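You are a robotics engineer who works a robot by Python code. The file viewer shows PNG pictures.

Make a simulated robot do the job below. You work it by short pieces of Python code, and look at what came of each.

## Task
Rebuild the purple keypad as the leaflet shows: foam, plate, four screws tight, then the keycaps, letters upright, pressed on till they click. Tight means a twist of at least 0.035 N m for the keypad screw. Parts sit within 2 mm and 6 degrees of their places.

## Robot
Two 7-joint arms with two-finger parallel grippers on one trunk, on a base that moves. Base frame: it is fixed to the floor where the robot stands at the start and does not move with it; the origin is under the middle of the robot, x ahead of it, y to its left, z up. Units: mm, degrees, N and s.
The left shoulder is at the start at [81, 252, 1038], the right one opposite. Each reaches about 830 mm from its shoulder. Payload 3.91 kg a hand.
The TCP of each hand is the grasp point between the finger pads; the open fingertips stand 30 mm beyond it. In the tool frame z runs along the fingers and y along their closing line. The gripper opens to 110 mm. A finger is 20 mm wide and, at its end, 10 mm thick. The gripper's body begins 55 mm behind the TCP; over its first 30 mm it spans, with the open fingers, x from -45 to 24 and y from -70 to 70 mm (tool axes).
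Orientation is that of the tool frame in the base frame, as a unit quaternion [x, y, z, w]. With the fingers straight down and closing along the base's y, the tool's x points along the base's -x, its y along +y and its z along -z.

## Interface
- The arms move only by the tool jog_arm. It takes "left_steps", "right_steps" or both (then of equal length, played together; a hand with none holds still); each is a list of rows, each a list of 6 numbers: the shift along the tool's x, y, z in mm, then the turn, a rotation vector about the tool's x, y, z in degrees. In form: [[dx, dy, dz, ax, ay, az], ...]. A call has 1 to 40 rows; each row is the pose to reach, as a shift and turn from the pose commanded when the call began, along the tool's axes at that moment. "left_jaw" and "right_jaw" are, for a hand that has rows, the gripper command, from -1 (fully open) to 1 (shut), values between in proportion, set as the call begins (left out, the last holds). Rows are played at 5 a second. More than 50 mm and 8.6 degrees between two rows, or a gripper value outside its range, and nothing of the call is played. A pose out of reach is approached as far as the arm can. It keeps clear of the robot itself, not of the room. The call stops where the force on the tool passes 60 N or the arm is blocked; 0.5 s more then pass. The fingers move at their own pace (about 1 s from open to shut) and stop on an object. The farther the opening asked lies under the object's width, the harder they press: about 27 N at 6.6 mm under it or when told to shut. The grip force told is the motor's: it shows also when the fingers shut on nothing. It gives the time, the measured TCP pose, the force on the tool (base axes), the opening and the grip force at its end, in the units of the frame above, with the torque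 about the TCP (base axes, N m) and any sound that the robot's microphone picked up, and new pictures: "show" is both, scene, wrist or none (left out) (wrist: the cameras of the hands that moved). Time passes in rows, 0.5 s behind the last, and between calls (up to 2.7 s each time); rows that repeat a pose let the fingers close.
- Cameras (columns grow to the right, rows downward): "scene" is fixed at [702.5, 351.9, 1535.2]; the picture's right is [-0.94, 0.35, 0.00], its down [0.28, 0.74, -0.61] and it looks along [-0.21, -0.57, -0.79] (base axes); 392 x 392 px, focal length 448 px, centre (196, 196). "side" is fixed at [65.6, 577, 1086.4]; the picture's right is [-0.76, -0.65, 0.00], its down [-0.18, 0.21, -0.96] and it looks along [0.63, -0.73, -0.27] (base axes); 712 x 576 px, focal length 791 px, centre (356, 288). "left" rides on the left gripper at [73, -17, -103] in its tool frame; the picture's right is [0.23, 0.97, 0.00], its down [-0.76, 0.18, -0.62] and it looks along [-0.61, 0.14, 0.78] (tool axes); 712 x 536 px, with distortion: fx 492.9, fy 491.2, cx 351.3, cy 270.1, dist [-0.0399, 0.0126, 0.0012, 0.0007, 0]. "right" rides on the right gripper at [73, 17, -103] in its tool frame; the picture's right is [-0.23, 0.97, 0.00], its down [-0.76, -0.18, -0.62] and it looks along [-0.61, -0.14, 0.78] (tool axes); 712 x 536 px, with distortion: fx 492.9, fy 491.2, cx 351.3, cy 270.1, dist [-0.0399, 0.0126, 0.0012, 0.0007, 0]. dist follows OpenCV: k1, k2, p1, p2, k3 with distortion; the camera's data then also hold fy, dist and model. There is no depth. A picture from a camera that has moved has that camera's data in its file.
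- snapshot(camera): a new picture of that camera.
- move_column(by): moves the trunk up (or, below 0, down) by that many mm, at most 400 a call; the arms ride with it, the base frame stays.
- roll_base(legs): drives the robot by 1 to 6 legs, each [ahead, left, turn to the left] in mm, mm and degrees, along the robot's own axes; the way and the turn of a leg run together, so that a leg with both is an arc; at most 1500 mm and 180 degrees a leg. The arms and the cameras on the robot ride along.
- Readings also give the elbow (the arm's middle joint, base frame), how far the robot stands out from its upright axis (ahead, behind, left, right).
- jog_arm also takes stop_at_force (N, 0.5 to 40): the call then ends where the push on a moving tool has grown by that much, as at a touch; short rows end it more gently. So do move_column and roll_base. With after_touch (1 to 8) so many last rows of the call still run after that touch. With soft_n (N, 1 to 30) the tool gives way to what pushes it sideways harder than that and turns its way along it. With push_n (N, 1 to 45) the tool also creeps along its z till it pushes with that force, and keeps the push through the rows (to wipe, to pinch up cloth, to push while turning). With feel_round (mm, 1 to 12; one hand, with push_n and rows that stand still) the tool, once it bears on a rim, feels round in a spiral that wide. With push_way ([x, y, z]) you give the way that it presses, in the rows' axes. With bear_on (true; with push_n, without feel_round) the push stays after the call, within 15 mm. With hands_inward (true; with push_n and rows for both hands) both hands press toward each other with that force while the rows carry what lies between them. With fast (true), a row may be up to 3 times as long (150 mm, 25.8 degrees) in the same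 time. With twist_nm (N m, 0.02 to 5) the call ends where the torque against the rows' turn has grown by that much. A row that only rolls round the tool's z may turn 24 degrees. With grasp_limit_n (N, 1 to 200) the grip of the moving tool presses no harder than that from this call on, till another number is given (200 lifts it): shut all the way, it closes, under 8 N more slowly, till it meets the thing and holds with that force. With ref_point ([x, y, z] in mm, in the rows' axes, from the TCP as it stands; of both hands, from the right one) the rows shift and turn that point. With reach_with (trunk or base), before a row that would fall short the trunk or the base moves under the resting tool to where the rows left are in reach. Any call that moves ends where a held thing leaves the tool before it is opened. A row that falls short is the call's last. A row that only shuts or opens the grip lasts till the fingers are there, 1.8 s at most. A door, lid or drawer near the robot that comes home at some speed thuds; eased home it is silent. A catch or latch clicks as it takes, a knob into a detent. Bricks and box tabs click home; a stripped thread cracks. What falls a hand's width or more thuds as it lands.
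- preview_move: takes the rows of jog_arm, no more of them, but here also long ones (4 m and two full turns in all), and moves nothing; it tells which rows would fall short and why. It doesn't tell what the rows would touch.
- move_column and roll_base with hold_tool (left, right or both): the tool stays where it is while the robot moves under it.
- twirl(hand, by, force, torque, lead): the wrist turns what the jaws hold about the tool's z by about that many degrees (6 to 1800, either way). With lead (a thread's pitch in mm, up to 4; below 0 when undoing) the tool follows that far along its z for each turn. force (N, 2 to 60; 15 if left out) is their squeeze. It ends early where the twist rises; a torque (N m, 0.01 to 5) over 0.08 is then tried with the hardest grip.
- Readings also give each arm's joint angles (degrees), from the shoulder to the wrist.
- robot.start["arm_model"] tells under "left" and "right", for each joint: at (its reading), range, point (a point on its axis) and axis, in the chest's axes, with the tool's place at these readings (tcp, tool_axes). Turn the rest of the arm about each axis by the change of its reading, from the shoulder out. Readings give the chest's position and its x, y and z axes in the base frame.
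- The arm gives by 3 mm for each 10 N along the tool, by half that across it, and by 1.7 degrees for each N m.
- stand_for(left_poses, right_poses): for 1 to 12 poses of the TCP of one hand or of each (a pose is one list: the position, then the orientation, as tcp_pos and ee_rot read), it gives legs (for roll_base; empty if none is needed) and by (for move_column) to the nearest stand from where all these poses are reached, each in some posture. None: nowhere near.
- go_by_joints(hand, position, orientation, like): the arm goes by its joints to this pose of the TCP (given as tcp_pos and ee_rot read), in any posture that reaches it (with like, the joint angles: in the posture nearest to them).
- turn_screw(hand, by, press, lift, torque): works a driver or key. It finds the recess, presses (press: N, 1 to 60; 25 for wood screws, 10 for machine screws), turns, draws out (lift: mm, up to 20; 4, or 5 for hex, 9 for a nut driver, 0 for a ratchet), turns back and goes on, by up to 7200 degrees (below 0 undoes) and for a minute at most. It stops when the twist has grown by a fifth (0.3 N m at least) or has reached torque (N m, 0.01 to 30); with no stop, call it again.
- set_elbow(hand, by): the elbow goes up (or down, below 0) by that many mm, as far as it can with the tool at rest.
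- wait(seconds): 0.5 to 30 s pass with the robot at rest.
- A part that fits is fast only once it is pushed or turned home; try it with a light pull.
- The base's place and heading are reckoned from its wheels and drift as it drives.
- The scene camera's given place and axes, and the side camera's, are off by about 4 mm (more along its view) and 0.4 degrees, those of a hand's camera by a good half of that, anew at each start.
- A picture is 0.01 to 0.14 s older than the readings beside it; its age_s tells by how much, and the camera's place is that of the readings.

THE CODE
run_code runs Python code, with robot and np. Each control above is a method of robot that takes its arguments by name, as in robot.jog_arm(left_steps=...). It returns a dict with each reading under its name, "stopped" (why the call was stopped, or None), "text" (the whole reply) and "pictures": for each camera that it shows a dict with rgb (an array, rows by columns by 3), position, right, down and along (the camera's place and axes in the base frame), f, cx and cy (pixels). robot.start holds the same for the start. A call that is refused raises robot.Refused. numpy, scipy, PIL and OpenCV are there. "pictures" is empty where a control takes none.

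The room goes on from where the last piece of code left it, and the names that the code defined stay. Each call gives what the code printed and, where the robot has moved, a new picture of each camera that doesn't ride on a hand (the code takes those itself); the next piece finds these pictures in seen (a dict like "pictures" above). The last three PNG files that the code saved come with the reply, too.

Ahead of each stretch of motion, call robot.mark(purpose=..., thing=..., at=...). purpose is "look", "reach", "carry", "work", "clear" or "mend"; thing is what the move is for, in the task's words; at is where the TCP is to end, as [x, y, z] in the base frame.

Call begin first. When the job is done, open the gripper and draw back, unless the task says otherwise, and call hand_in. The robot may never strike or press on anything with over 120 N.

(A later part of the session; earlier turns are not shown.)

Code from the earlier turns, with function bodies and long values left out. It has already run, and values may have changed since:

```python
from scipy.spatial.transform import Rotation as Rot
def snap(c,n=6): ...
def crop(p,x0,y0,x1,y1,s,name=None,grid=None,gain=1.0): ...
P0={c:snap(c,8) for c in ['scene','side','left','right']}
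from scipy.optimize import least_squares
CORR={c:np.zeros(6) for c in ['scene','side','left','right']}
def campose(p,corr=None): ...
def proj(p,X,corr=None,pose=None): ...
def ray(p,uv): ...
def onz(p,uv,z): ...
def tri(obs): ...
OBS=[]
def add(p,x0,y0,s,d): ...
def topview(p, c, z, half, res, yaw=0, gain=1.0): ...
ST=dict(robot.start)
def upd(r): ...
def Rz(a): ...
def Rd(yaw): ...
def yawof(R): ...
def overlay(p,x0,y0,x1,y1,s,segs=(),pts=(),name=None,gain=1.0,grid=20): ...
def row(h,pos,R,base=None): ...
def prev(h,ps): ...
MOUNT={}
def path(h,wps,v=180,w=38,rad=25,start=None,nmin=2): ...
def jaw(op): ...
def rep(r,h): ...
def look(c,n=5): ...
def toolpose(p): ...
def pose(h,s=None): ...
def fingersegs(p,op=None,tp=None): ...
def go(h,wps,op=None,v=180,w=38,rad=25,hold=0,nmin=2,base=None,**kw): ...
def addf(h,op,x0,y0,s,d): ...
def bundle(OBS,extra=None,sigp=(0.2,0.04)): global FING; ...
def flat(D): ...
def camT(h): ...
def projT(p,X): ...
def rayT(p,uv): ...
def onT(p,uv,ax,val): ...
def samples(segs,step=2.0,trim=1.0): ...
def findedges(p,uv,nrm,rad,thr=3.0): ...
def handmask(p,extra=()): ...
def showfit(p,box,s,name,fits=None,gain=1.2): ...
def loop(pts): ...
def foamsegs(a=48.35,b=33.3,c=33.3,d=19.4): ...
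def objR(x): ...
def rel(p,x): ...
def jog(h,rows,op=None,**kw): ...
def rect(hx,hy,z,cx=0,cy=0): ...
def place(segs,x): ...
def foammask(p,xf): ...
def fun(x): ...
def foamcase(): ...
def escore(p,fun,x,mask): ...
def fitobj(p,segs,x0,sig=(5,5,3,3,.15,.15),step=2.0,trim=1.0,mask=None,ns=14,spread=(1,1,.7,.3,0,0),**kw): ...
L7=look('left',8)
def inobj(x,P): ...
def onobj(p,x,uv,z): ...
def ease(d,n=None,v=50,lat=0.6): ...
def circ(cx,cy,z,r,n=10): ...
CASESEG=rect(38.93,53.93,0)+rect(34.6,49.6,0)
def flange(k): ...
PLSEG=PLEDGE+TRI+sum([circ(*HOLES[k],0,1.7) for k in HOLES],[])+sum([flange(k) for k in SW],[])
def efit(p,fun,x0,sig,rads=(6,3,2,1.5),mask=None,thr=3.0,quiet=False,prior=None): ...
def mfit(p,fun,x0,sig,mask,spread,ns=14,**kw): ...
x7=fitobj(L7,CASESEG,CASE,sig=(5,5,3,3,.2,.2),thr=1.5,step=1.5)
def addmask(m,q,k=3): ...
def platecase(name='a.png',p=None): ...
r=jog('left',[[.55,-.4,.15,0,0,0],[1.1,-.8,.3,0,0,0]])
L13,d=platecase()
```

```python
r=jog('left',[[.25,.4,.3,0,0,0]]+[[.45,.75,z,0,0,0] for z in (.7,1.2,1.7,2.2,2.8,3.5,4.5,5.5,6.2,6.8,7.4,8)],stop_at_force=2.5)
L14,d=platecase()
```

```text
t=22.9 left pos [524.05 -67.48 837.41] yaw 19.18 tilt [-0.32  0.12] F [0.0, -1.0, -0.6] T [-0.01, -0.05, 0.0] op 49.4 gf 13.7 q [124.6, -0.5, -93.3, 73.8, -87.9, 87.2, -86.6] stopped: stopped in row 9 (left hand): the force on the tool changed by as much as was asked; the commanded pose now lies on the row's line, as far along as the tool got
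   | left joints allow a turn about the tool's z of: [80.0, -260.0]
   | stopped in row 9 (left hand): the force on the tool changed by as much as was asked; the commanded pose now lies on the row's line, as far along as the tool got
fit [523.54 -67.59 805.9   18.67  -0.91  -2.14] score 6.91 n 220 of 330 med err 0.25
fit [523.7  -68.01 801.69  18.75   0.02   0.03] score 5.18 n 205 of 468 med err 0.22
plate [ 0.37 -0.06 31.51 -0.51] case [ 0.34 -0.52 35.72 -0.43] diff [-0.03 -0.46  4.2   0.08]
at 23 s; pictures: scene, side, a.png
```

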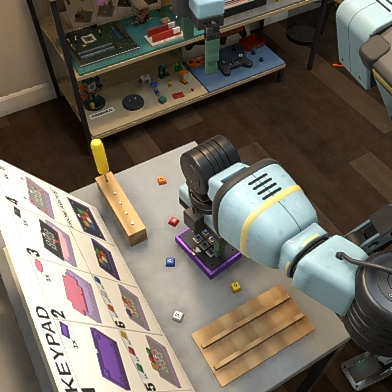

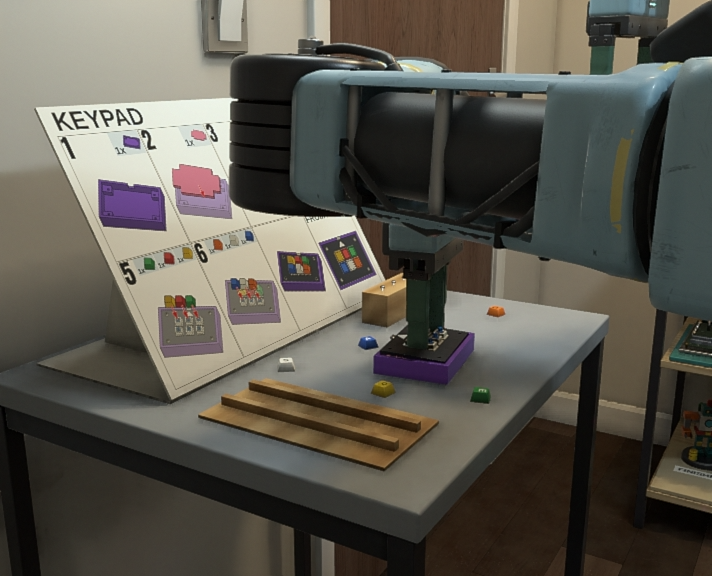

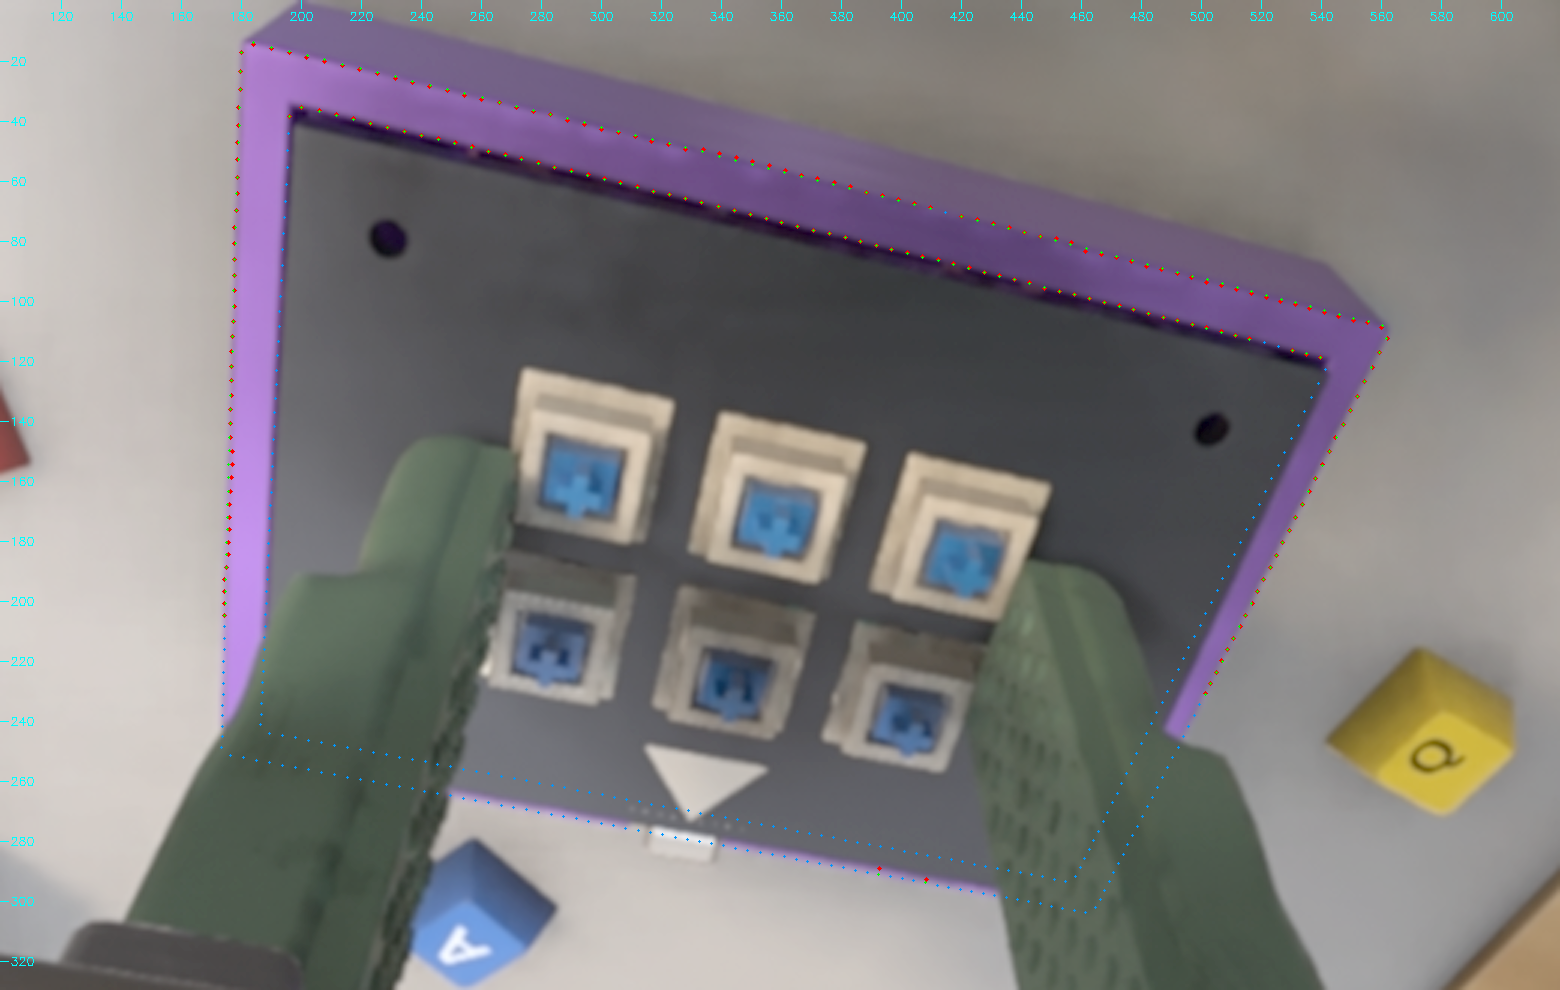

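```python
r=jog('left',[[.1,-.1,.6,0,0,0],[.3,-.2,1.2,0,0,0]]+[[.5,-.25,z,0,0,0] for z in (1.8,2.4,3,3.7,4.4,5,5.6,6.2,6.8,7.4)],stop_at_force=4)
L15,d=platecase()
```

```text
t=26.1 left pos [523.38 -67.17 832.25] yaw 19.37 tilt [-0.33  0.07] F [-1.1, -0.1, 0.6] T [0.0, -0.07, -0.02] op 49.4 gf 13.4 q [124.1, -0.5, -93.6, 73.8, -88.3, 86.7, -86.6] stopped: stopped in row 12 (left hand): the force on the tool changed by as much as was asked; the commanded pose now lies on the row's line, as far along as the tool got
   | left joints allow a turn about the tool's z of: [80.0, -260.0]
   | stopped in row 12 (left hand): the force on the tool changed by as much as was asked; the commanded pose now lies on the row's line, as far along as the tool got
fit [522.95 -67.22 800.39  19.19  -0.16   0.05] score 6.08 n 219 of 330 med err 0.25
fit [523.23 -67.55 802.07  19.02   0.03   0.19] score 5.89 n 268 of 468 med err 0.13
plate [ 0.26  0.   31.86 -0.18] case [ 0.11 -0.4  30.18 -0.35] diff [-0.15 -0.4  -1.68 -0.17]
at 26 s; pictures: scene, side, a.png
```

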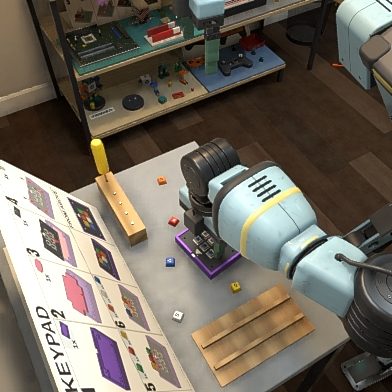

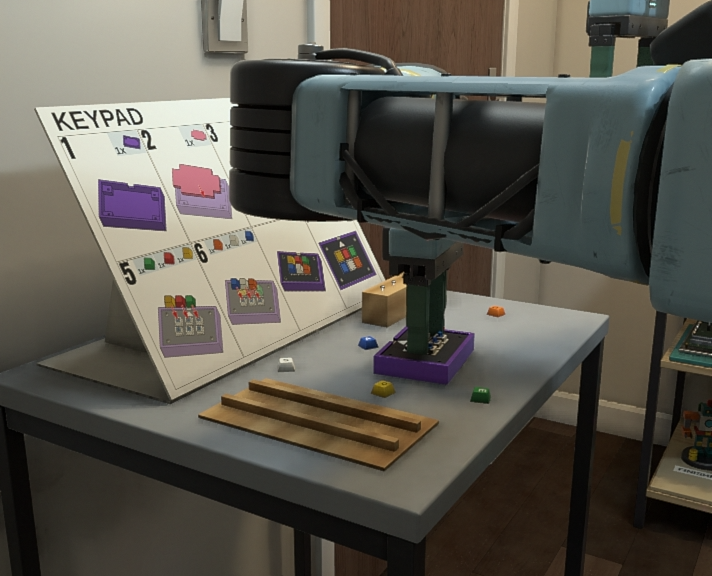

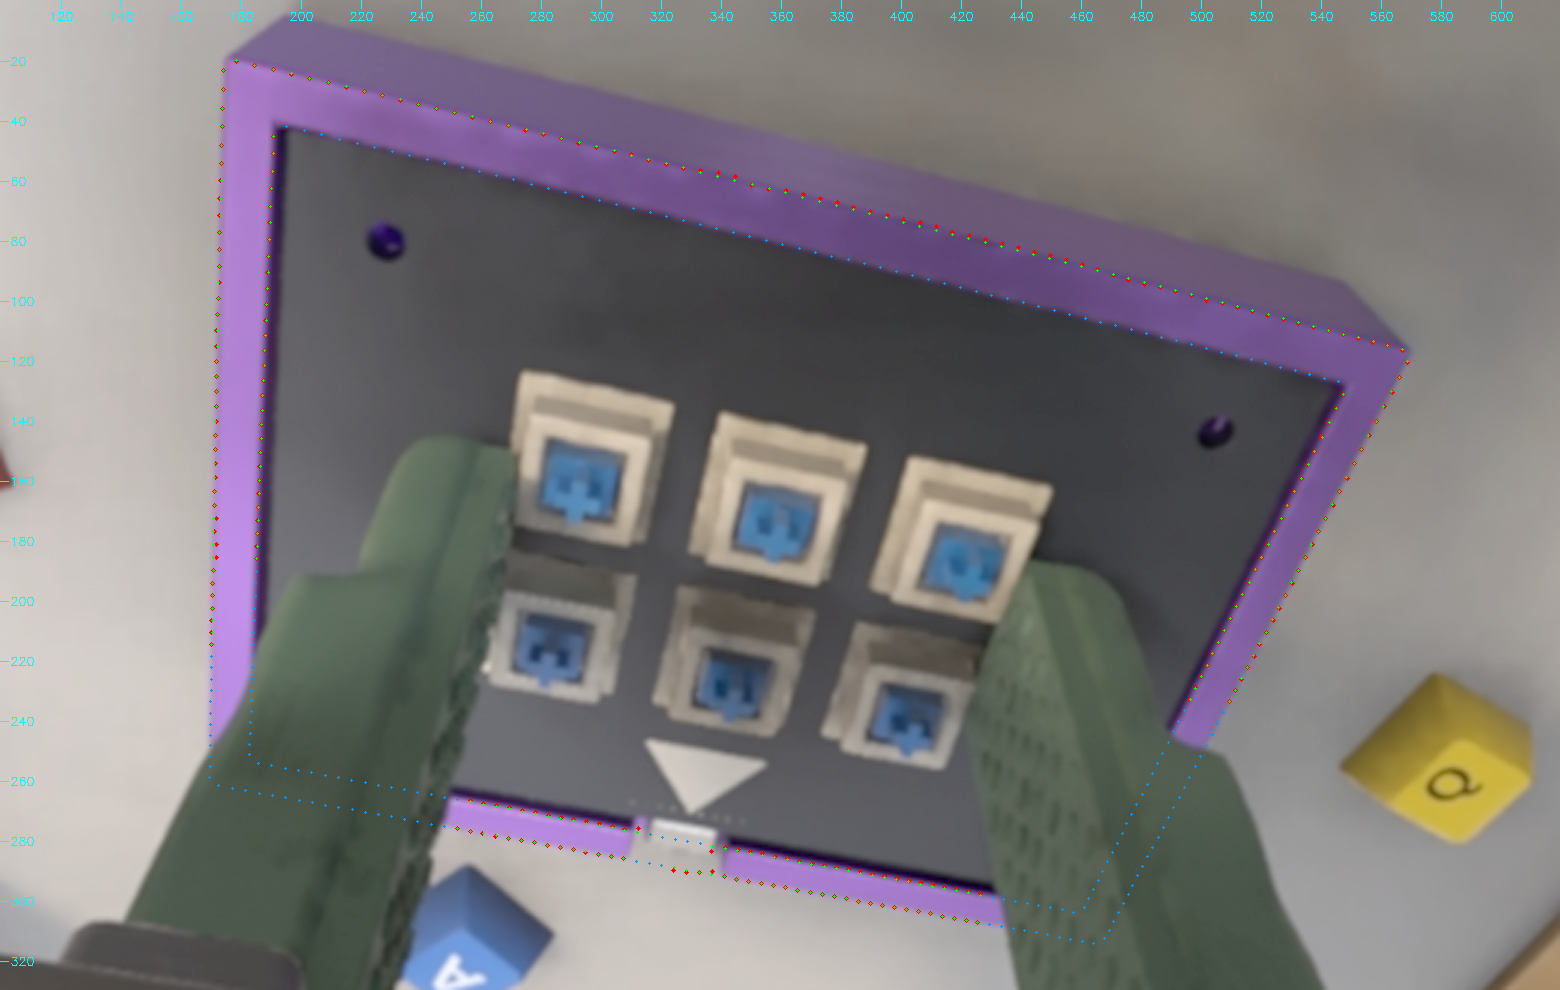

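```python
robot.mark(purpose='clear',thing='plate',at=[500,150,900])
r=jog('left',[[0,0,-.3,0,0,0]],op=58)
L16=look('left',8)
CASE=np.array([523.6,-67.9,802.2,19.0])
def fitboth(p,name='a.png',box=(100,0,620,330),mask=None):
    xc=fitobj(p,CASESEG,CASE,sig=(5,5,3,3,.15,.15),thr=1.5,step=1.5,mask=mask)
    xp=fitobj(p,PLSEG[3:],xc-[0,0,1.6,0,0,0],sig=(1,1,.2,1,.1,.1),thr=2,ns=3,spread=(.3,.3,0,.1,0,0),rads=(3,2,1.5),mask=mask)
    print('plate in case',inobj(xc,xp[:3]),xp[3]-xc[3],'case in tool',rel(p,xc)); showfit(p,box,3,name,gain=1.5); return xc,xp
xc,xp=fitboth(L16)
AM=robot.start['arm_model']
def fk(h,q,s=None):
    s=s or ST; m=AM[h]; T=np.eye(4); pts=[]
    for i in range(7):
        a=np.array(m['axis'][i]); p=np.array(m['point'][i]); pts.append((T@np.r_[p,1])[:3])
        R=Rot.from_rotvec(a/np.linalg.norm(a)*np.radians(q[i]-m['at'][i])).as_matrix(); M=np.eye(4); M[:3,:3]=R; M[:3,3]=p-R@p; T=T@M
    C=np.array(s['chest axes']).T; c=np.array(s['chest position'])
    return c+C@(T@np.r_[m['tcp'],1])[:3], C@T[:3,:3]@np.array(m['tool_axes']).T, np.array(pts)@C.T+c
def ik(h,pos,R,q0,elbz=None):
    lo,hi=np.array(AM[h]['range']).T
    def res(q):
        t,Rq,pts=fk(h,q); r=[t-pos,Rot.from_matrix(R.T@Rq).as_rotvec()*300,(q-q0)*0.003]
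        if elbz: r.append([(pts[3][2]-elbz)*.05])
        return np.concatenate(r)
    s=least_squares(res,np.clip(q0,lo+1,hi-1),bounds=(lo,hi)); return s.x,np.linalg.norm(s.fun[:6])
for h in ['left','right']: print(fk(h,ST[h+'_joint angles'])[0],ST[h+'_tcp_pos'])
q0=np.array([124,10,-93,74,92,-87,60.])
for P_,y in [((540,-230,1000),10),((648,-148,880),10),((661,-230,855),10),((669,-270,915),10),((535,-21,835),19),((486,-38,835),19),((512,-114,835),19),((561,-97,835),19),((535,-21,940),19),((486,-38,940),19)]:
    q,e=ik('right',np.array(P_),Rd(y),q0,1080); print(P_,y,q,round(e,2),fk('right',q)[2][3])
```

```text
t=26.7 left pos [523.4  -67.17 832.26] yaw 19.37 tilt [-0.33  0.06] F [0.0, 0.0, 0.0] T [-0.01, 0.0, -0.01] op 57.5 gf 0.1 q [124.1, -0.5, -93.6, 73.8, -88.3, 86.7, -86.6] stopped: None
   | left joints allow a turn about the tool's z of: [80.0, -260.0]
fit [523.22 -67.56 802.11  19.01   0.05   0.21] score 5.85 n 332 of 468 med err 0.19
fit [522.84 -67.32 800.58  19.24   0.04   0.17] score 6.48 n 169 of 213 med err 0.28
plate in case [-0.27  0.35 -1.53] 0.22716266168883337 case in tool [ 0.15 -0.4  30.15 -0.36]
[524.52 -68.25 830.91] [524.3, -69.1, 831.6]
[ 445.23 -332.2  1059.32] [445.5, -331.9, 1058.8]
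(540, -230, 1000) 10 [ 130.93   40.48  -74.     92.99   97.   -110.29   44.53] 0.0 [ 349.29 -446.32 1080.03]
(648, -148, 880) 10 [ 132.15   19.23 -100.24   62.78  100.52  -87.12   32.56] 0.0 [ 401.87 -333.93 1079.97]
(661, -230, 855) 10 [ 133.21   26.02 -108.1    61.52  104.27  -82.09   23.15] 0.0 [ 389.5  -372.51 1079.94]
(669, -270, 915) 10 [132.04  28.7  -94.01  56.42  96.1  -94.07  17.68] 0.0 [ 384.   -385.75 1079.99]
(535, -21, 835) 19 [ 132.29   12.77 -103.93   85.82   99.44  -78.77   52.09] 0.0 [ 409.02 -297.33 1079.97]
(486, -38, 835) 19 [ 132.33   18.52 -102.55   99.79   96.56  -79.05   60.74] 0.0 [ 402.82 -330.09 1079.98]
(512, -114, 835) 19 [ 133.06   29.13 -104.2   101.19   96.31  -79.07   51.43] 0.0 [ 382.65 -388.77 1079.98]
(561, -97, 835) 19 [ 132.75   22.42 -105.22   87.27   99.1   -78.81   43.83] 0.0 [ 396.61 -352.35 1079.97]
(535, -21, 940) 19 [130.46  13.03 -83.39  83.39  95.7  -98.81  52.17] 0.0 [ 408.89 -298.23 1080.01]
(486, -38, 940) 19 [130.52  18.74 -82.6   97.45  97.75 -98.61  60.72] 0.0 [ 402.61 -330.93 1080.01]
at 27 s; pictures: scene, side, a.png
```

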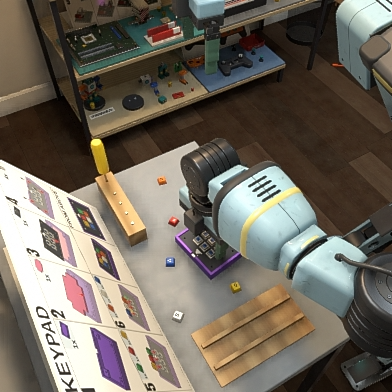

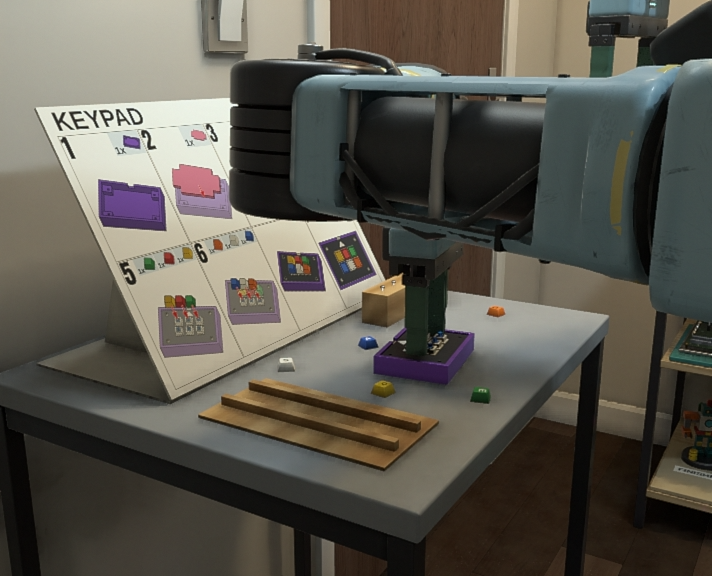

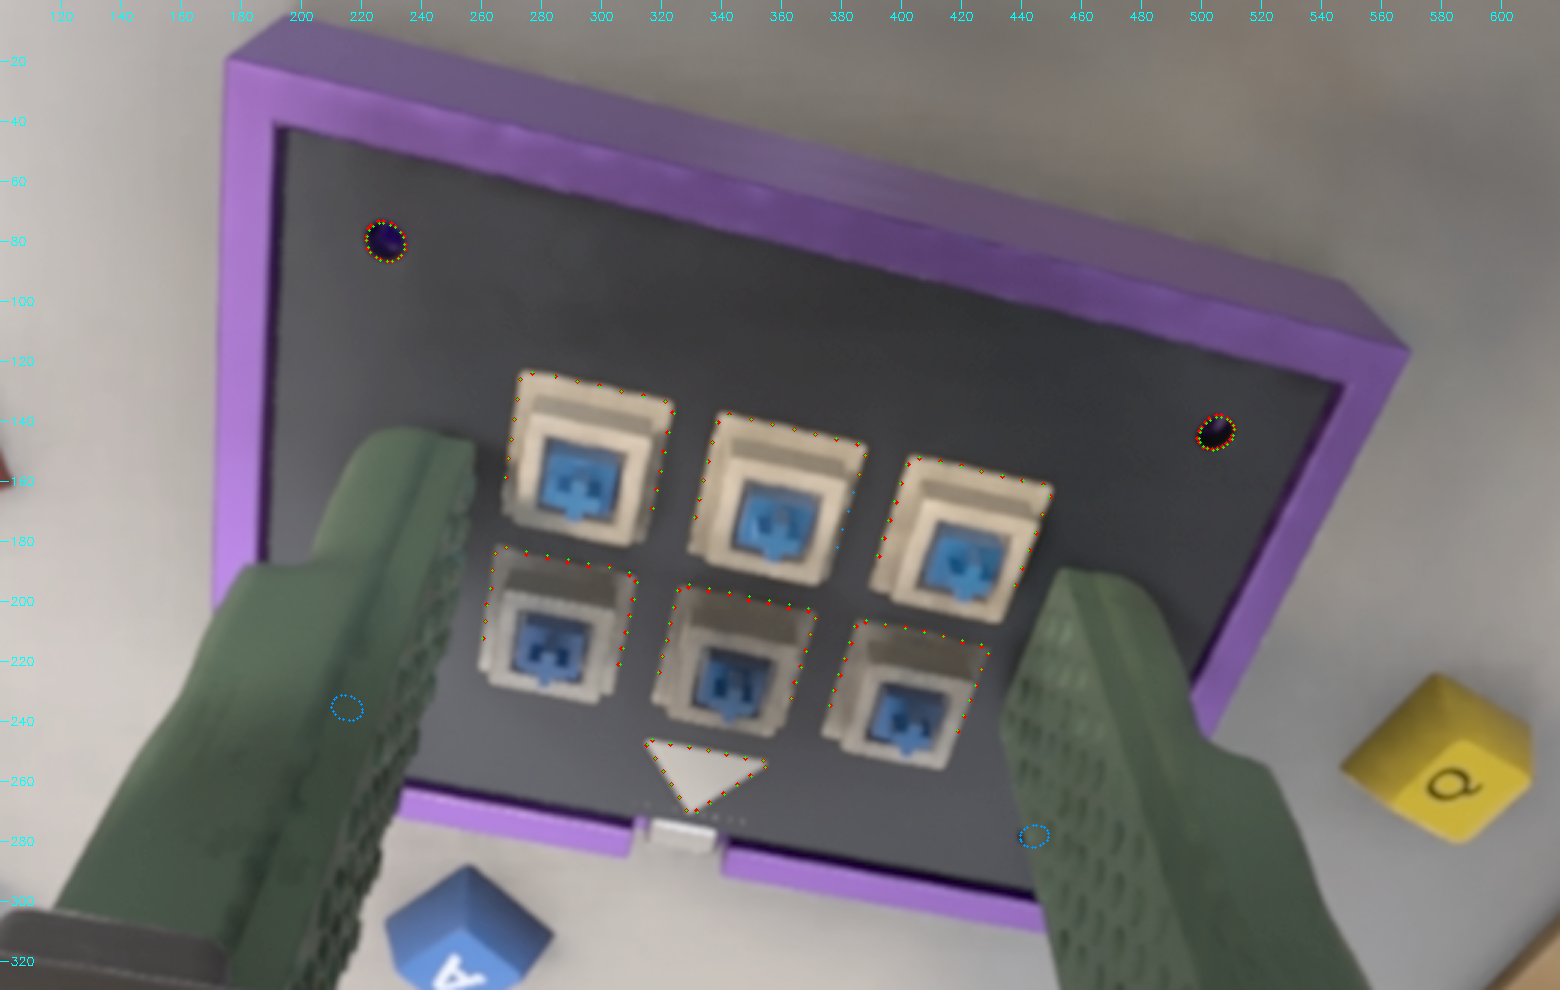

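```python
lf=[onz(P0['side'],(171,402),782.5),onz(P0['scene'],(96,207),782.5),onz(P0['left'],(449,206),782.5)]
print('leaflet foot',lf)
print('leaflet top right',tri([(P0['side'],(298,95)),(P0['scene'],(0.5,159.5))]))
qa=np.array(ST['right_joint angles'])
for tgt,y in [((540,-230,1000),10),((560,-160,960),10),((500,-250,1020),5)]:
    qb,e=ik('right',np.array(tgt),Rd(y),q0,1110); print('target',tgt,qb)
    for u in np.linspace(0,1,9):
        t,R,pts=fk('right',qa+(qb-qa)*u); print('  ',t.round(0),'z axis',R[:,2],'wrist',pts[5].round(0),'elbow',pts[3].round(0))
# could the present family reach the work?
for P_,y in [((648,-148,880),10),((669,-270,915),10),((535,-21,835),19),((486,-38,835),19),((535,-21,940),19)]:
    q,e=ik('right',np.array(P_),Rd(y),qa); print(P_,y,q,round(e,2),fk('right',q)[2][3])
```

```text
leaflet foot [array([642.19, 172.34, 782.5 ]), array([ 704.21, -243.49,  782.5 ]), array([637.88, 176.  , 782.5 ])]
leaflet top right [ 814.03 -172.47 1046.29]
target (540, -230, 1000) [ 138.81   41.57  -85.37   92.99  102.38 -103.89   43.39]
   [ 445. -332. 1059.] z axis [ 0.  0. -1.] wrist [ 445. -332. 1249.] elbow [ 181. -491. 1248.]
   [ 426. -422. 1065.] z axis [ 0.08  0.09 -0.99] wrist [ 410. -439. 1253.] elbow [ 120. -535. 1210.]
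   [ 408. -477. 1038.] z axis [ 0.13  0.22 -0.97] wrist [ 384. -518. 1222.] elbow [  88. -566. 1151.]
   [ 410. -490.  995.] z axis [ 0.13  0.35 -0.93] wrist [ 385. -557. 1171.] elbow [  89. -583. 1085.]
   [ 433. -464.  957.] z axis [ 0.09  0.46 -0.88] wrist [ 416. -551. 1125.] elbow [ 124. -583. 1031.]
   [ 469. -410.  938.] z axis [ 0.02  0.49 -0.87] wrist [ 466. -504. 1104.] elbow [ 181. -569. 1003.]
   [ 502. -343.  943.] z axis [-0.06  0.43 -0.9 ] wrist [ 513. -424. 1114.] elbow [ 247. -540. 1008.]
   [ 526. -278.  965.] z axis [-0.07  0.26 -0.96] wrist [ 540. -328. 1148.] elbow [ 305. -500. 1046.]
   [ 540. -230. 1000.] z axis [-0.  0. -1.] wrist [ 540. -230. 1190.] elbow [ 340. -451. 1110.]
target (560, -160, 960) [137.83  31.55 -91.39  88.42 101.93 -96.32  47.38]
   [ 445. -332. 1059.] z axis [ 0.  0. -1.] wrist [ 445. -332. 1249.] elbow [ 181. -491. 1248.]
   [ 429. -426. 1058.] z axis [ 0.09  0.12 -0.99] wrist [ 412. -449. 1246.] elbow [ 120. -539. 1204.]
   [ 416. -480. 1022.] z axis [ 0.14  0.27 -0.95] wrist [ 390. -531. 1203.] elbow [  91. -571. 1136.]
   [ 426. -485.  969.] z axis [ 0.14  0.42 -0.9 ] wrist [ 399. -565. 1139.] elbow [ 100. -585. 1065.]
   [ 457. -444.  925.] z axis [ 0.09  0.53 -0.84] wrist [ 440. -545. 1085.] elbow [ 143. -579. 1008.]
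   [ 496. -371.  905.] z axis [-0.01  0.56 -0.83] wrist [ 498. -479. 1062.] elbow [ 210. -555.  982.]
   [ 528. -287.  910.] z axis [-0.1   0.49 -0.87] wrist [ 546. -379. 1075.] elbow [ 282. -515.  993.]
   [ 547. -211.  930.] z axis [-0.11  0.29 -0.95] wrist [ 568. -266. 1110.] elbow [ 340. -462. 1039.]
   [ 560. -160.  960.] z axis [-0.  0. -1.] wrist [ 560. -160. 1150.] elbow [ 371. -401. 1110.]
target (500, -250, 1020) [ 139.72   47.45  -81.5   101.1   105.18 -107.52   51.81]
   [ 445. -332. 1059.] z axis [ 0.  0. -1.] wrist [ 445. -332. 1249.] elbow [ 181. -491. 1248.]
   [ 421. -416. 1067.] z axis [ 0.07  0.08 -0.99] wrist [ 408. -430. 1256.] elbow [ 120. -533. 1214.]
   [ 400. -466. 1045.] z axis [ 0.11  0.19 -0.98] wrist [ 379. -503. 1231.] elbow [  85. -563. 1159.]
   [ 397. -479. 1009.] z axis [ 0.11  0.32 -0.94] wrist [ 375. -540. 1188.] elbow [  83. -581. 1097.]
   [ 414. -458.  977.] z axis [ 0.08  0.42 -0.9 ] wrist [ 398. -538. 1149.] elbow [ 112. -585. 1045.]
   [ 442. -412.  962.] z axis [ 0.02  0.45 -0.89] wrist [ 439. -498. 1131.] elbow [ 164. -575. 1015.]
   [ 470. -353.  967.] z axis [-0.05  0.4  -0.92] wrist [ 479. -428. 1141.] elbow [ 225. -553. 1017.]
   [ 489. -295.  988.] z axis [-0.06  0.24 -0.97] wrist [ 501. -341. 1172.] elbow [ 281. -519. 1051.]
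   [ 500. -250. 1020.] z axis [-0.  0. -1.] wrist [ 500. -250. 1210.] elbow [ 317. -477. 1110.]
(648, -148, 880) 10 [-53.05 147.    89.99  82.25  91.91 -86.25  39.3 ] 57.87 [ 375.61 -408.33 1054.3 ]
(669, -270, 915) 10 [-49.72 147.    89.98  63.58  93.22 -94.05  20.73] 15.91 [ 374.13 -408.33 1071.42]
(535, -21, 835) 19 [-58.26 147.    89.99 106.25  87.22 -80.06  54.34] 93.15 [ 375.93 -408.33 1027.48]
(486, -38, 835) 19 [-58.29 147.    89.99 112.03  87.42 -82.97  60.07] 65.7 [ 375.92 -408.33 1027.33]
(535, -21, 940) 19 [-44.83 147.    89.99 105.12 100.02 -83.76  53.47] 96.05 [ 370.16 -408.33 1096.33]
at 27 s; pictures: none, as the robot has not moved
```

```python
sh=onz(P0['scene'],(92,160),0); print('shelf foot',sh, onz(P0['side'],(640,527),0))
def rep(r,h):
    t,R=pose(h); print(f"t={ST['time_s']} {h} cam-pos",t,'read',ST[h+'_tcp_pos'],'yaw %.2f'%yawof(R),'tilt',np.degrees(R[:2,2]),'F',ST[h+'_force'],'T',ST[h+'_torque'],'op',ST[h+'_opening'],'gf',ST[h+'_grasp_force'],'q',ST[h+'_joint angles'])
    known=('time_s','left_','right_','trunk','robot x','stands','chest')
    for l in r['text'].split('\n'):
        if not l.startswith(known) or (h+'_mean') in l: print('   |',l)
def quat(R): return [float(x) for x in Rot.from_matrix(R).as_quat()]
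robot.mark(purpose='clear',thing='plate',at=[470,200,980])
r=go('left',[(523.5,-67.5,880,19),(470,200,980,10)],v=200,rad=30)
if sh[1]<-850:
    robot.mark(purpose='reach',thing='screw',at=[647.6,-148,853])
    r=upd(robot.go_by_joints(hand='right',position=[540,-230,1000],orientation=quat(Rd(10)),like=[138.8,41.6,-85.4,93,102.4,-103.9,43.4])); rep(r,'right')
    R1=look('right'); S=look('side'); C=look('scene')
    crop(R1,0,0,712,400,2.2,'a.png',grid=20); crop(S,380,0,680,260,5,'b.png',grid=20,gain=1.5); crop(C,60,0,260,200,6,'c.png',grid=20,gain=1.3)
```

```text
shelf foot [  664.71 -1132.97     0.  ] [  652.25 -1163.96     0.  ]
t=29.4 left cam-pos [470.55 200.53 978.8 ] read [469.9, 200.5, 977.2] yaw 9.82 tilt [0.51 0.05] F [0.2, 0.4, -0.1] T [-0.05, 0.02, 0.02] op 57.5 gf 0.1 q [135.7, 45.0, -81.6, 111.0, -76.3, 102.2, -102.1]
   | left joints allow a turn about the tool's z of: [70.0, -280.0]
t=34.6 right cam-pos [ 540.74 -228.59  998.85] read [540.4, -230.8, 1000.3] yaw 10.14 tilt [-0.22  0.17] F [-0.3, -0.4, 0.3] T [-0.02, -0.02, -0.02] op 109.9 gf 0.0 q [135.9, 41.4, -81.3, 92.8, 100.6, -106.2, 43.8]
at 35 s; pictures: scene, side, a.png, b.png, c.png
```

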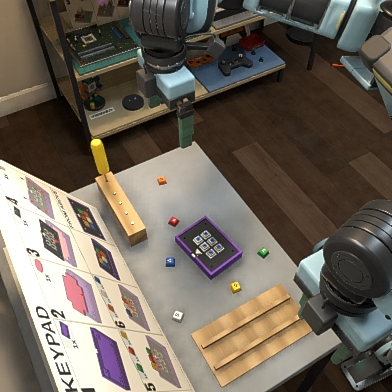

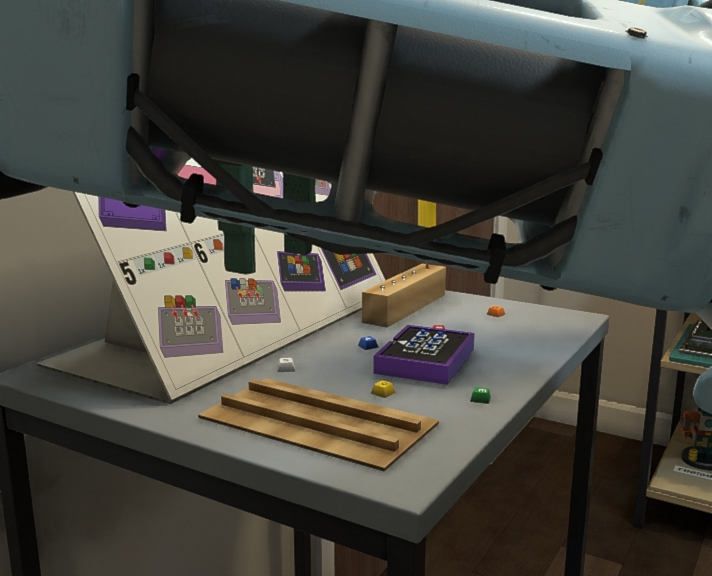

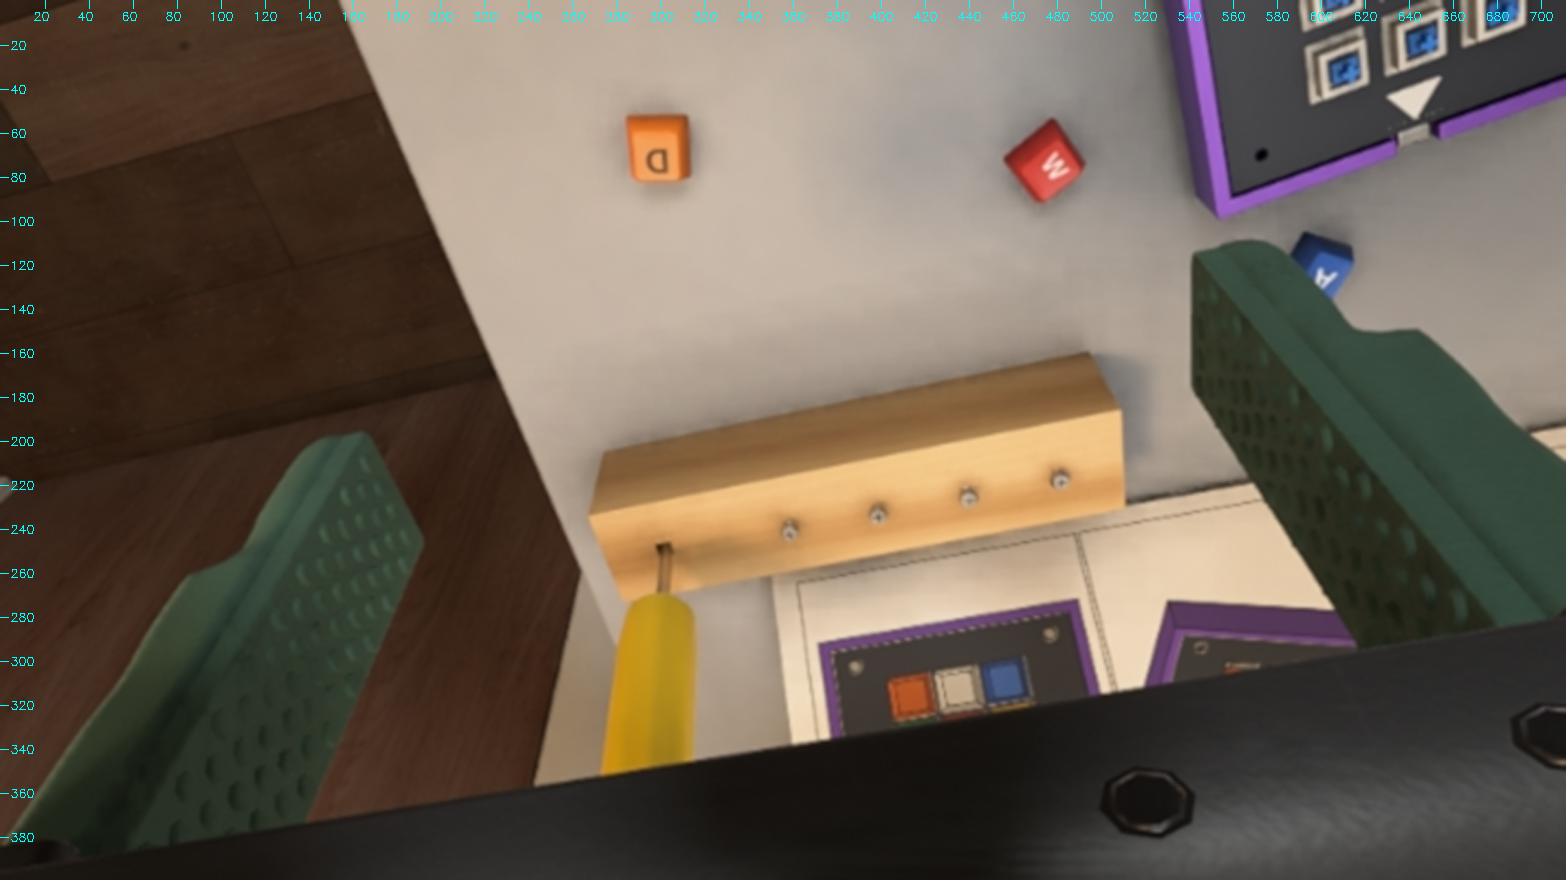

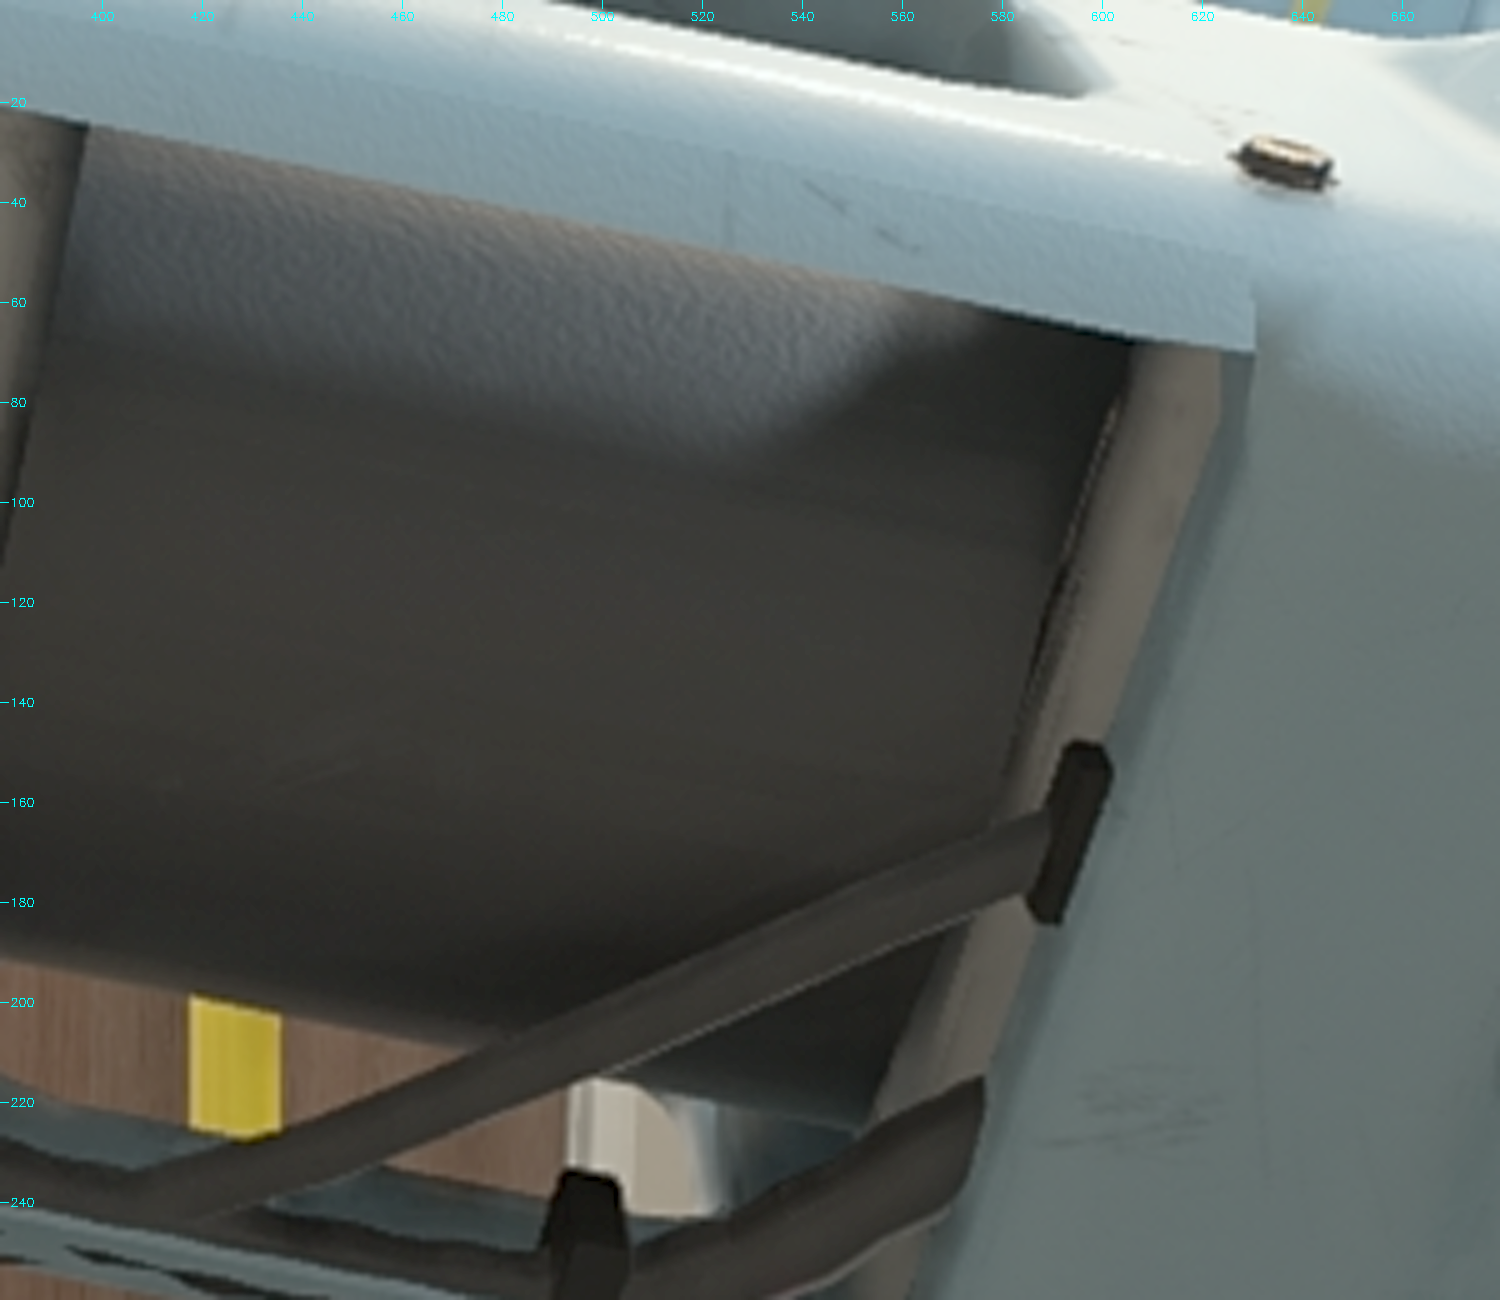

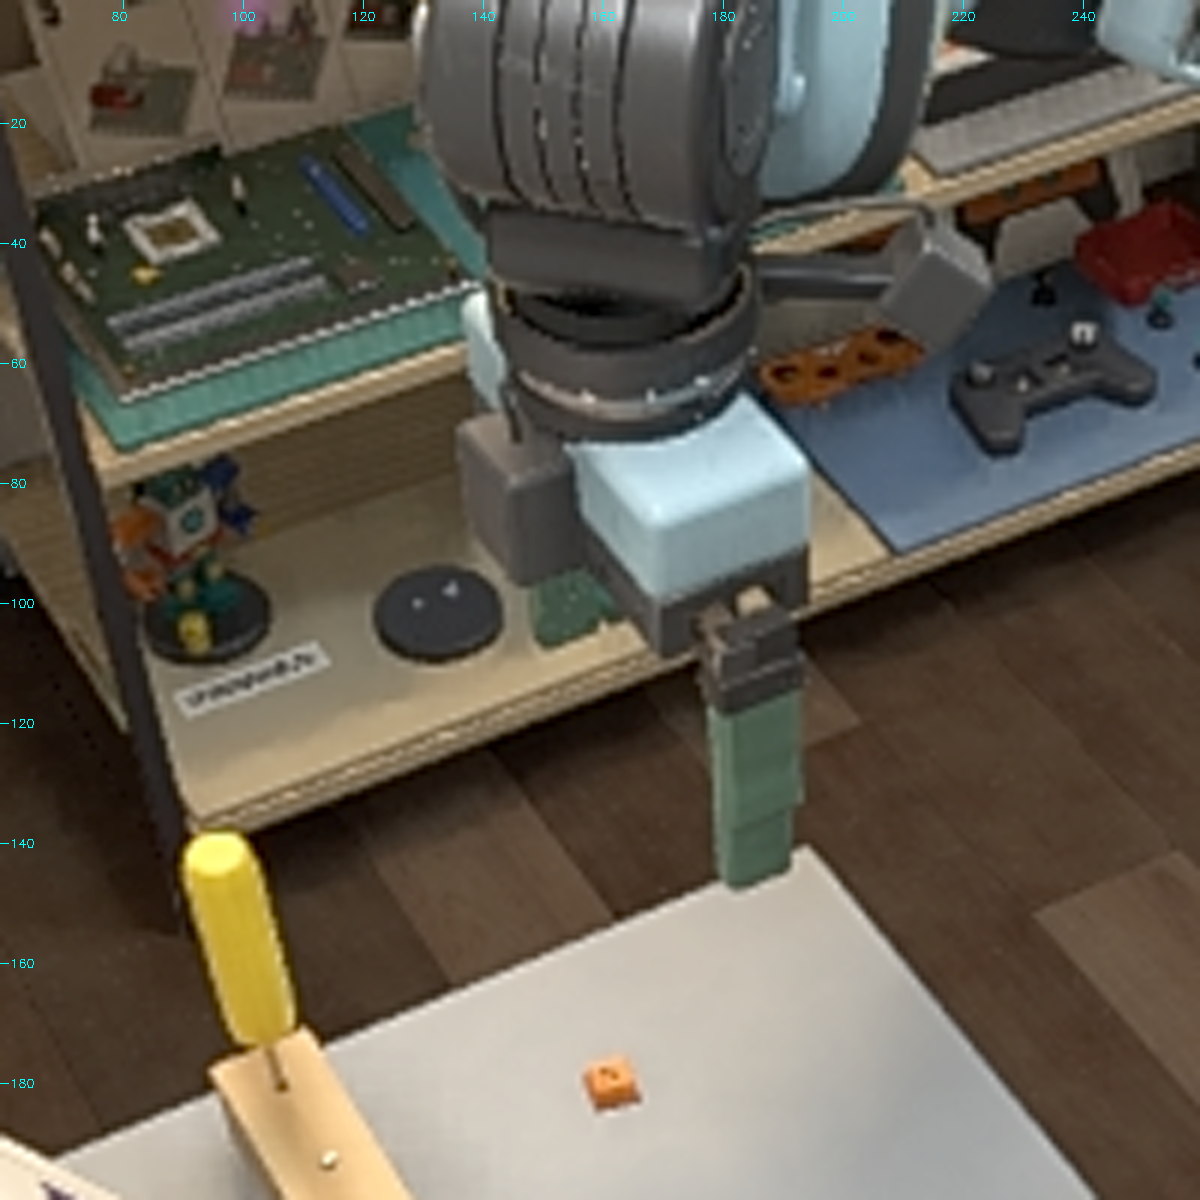

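```python
oldT={h:camT(h) for h in MOUNT}; oldM=dict(MOUNT); oldC={k:v.copy() for k,v in CORR.items()}
MOUNT['left']=(np.array([73,-17,-103.]),MOUNT['left'][1]); MOUNT['right']=(np.array([73,17,-103.]),MOUNT['right'][1])
add(R1,0,0,2.2,dict(bbNR=(604,451),bNR=(589,516),bFR=(622,602),bbNL=(1089,351),bNL=(1121,409),bFL=(1126,508),dh=(664,549),s4=(790,533),s3=(878,516),s2=(968,498),s1=(1060,481)))
# earlier close views, as fitted corner points
for p,x in [(L7,x7)]:
    for k,(a,b) in dict(cFL=(1,1),cFR=(1,-1),cNL=(-1,1),cNR=(-1,-1)).items(): OBS.append((k,p,proj(p,objR(x)@[a*38.93,b*53.93,0]+x[:3])))
def flat2(D):
    r=list(flat(D))
    for a,b,L in [('cFL','cFR',107.86),('cNL','cNR',107.86),('phFL','phFR',80),('phNL','phNR',80),('pFL','pFR',98)]: r.append((np.linalg.norm(D[a]-D[b])-L)/0.2)
    return np.array(r)
PT=bundle(OBS,flat2,sigp=(0.6,0.08))
for h in MOUNT: print(h,oldT[h][0],camT(h)[0],np.degrees(Rot.from_matrix(camT(h)[1]@oldT[h][1].T).as_rotvec()))
for k in ['cFL','cNR','cbFL','bFL','bNL','bNR','bFR','bbNL','dh','dtop','s1','s2','s3','s4']: print(k,PT[k])
crop(R1,260,150,530,360,5.5,'a.png',grid=20)
```

```text
scene [-1.67 -0.71  5.38  0.23 -0.14  0.02]
side [-0.49  3.04  1.73  0.24 -0.15 -0.02]
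left [ 0.71 -1.22  0.22  0.09 -0.11 -0.03]
right [ 0.28  0.76  2.94 -0.21  0.03  0.14]
FING [ 9.68  0.8  29.59] fres [ 0.09 -0.51 -0.    0.25 -0.01 -0.01 -0.23  0.31 -0.15 -0.07  0.18 -0.26  0.09  0.93 -0.04 -0.3 ]
[[ 0.28  0.15 -0.78 -0.    0.01  0.02]
 [ 0.34  0.19  0.   -0.    0.05  0.06]
 [-0.06 -0.42  0.42  0.05 -0.03 -0.03]
 [-1.27  0.68  0.1  -0.07 -0.09  0.02]
 [ 0.57 -0.28 -0.01  0.01  0.03 -0.04]]
rms 0.6285120946325704 2.612995414443406
left [  74.42  -16.83 -102.78] [  73.96  -16.5  -102.07] [ 0.06 -0.04  0.02]
right [  70.71   15.24 -102.53] [  70.58   16.71 -101.17] [ 0.44 -0.26  0.33]
cFL [544.3   -5.26 800.31]
cNR [ 505.2  -132.24  800.29]
cbFL [544.57  -6.04 780.49]
bFL [ 663.   -126.38  819.35]
bNL [ 627.75 -132.79  819.35]
bNR [ 656.15 -294.84  819.37]
bFR [ 691.51 -289.23  819.37]
bbNL [ 627.99 -133.02  780.45]
dh [ 670.56 -272.61  819.35]
dtop [ 671.51 -268.01  936.58]
s1 [ 649.17 -149.29  823.36]
s2 [ 653.59 -176.8   823.35]
s3 [ 658.37 -204.5   823.37]
s4 [ 663.42 -231.93  823.37]
at 35 s; pictures: a.png
```

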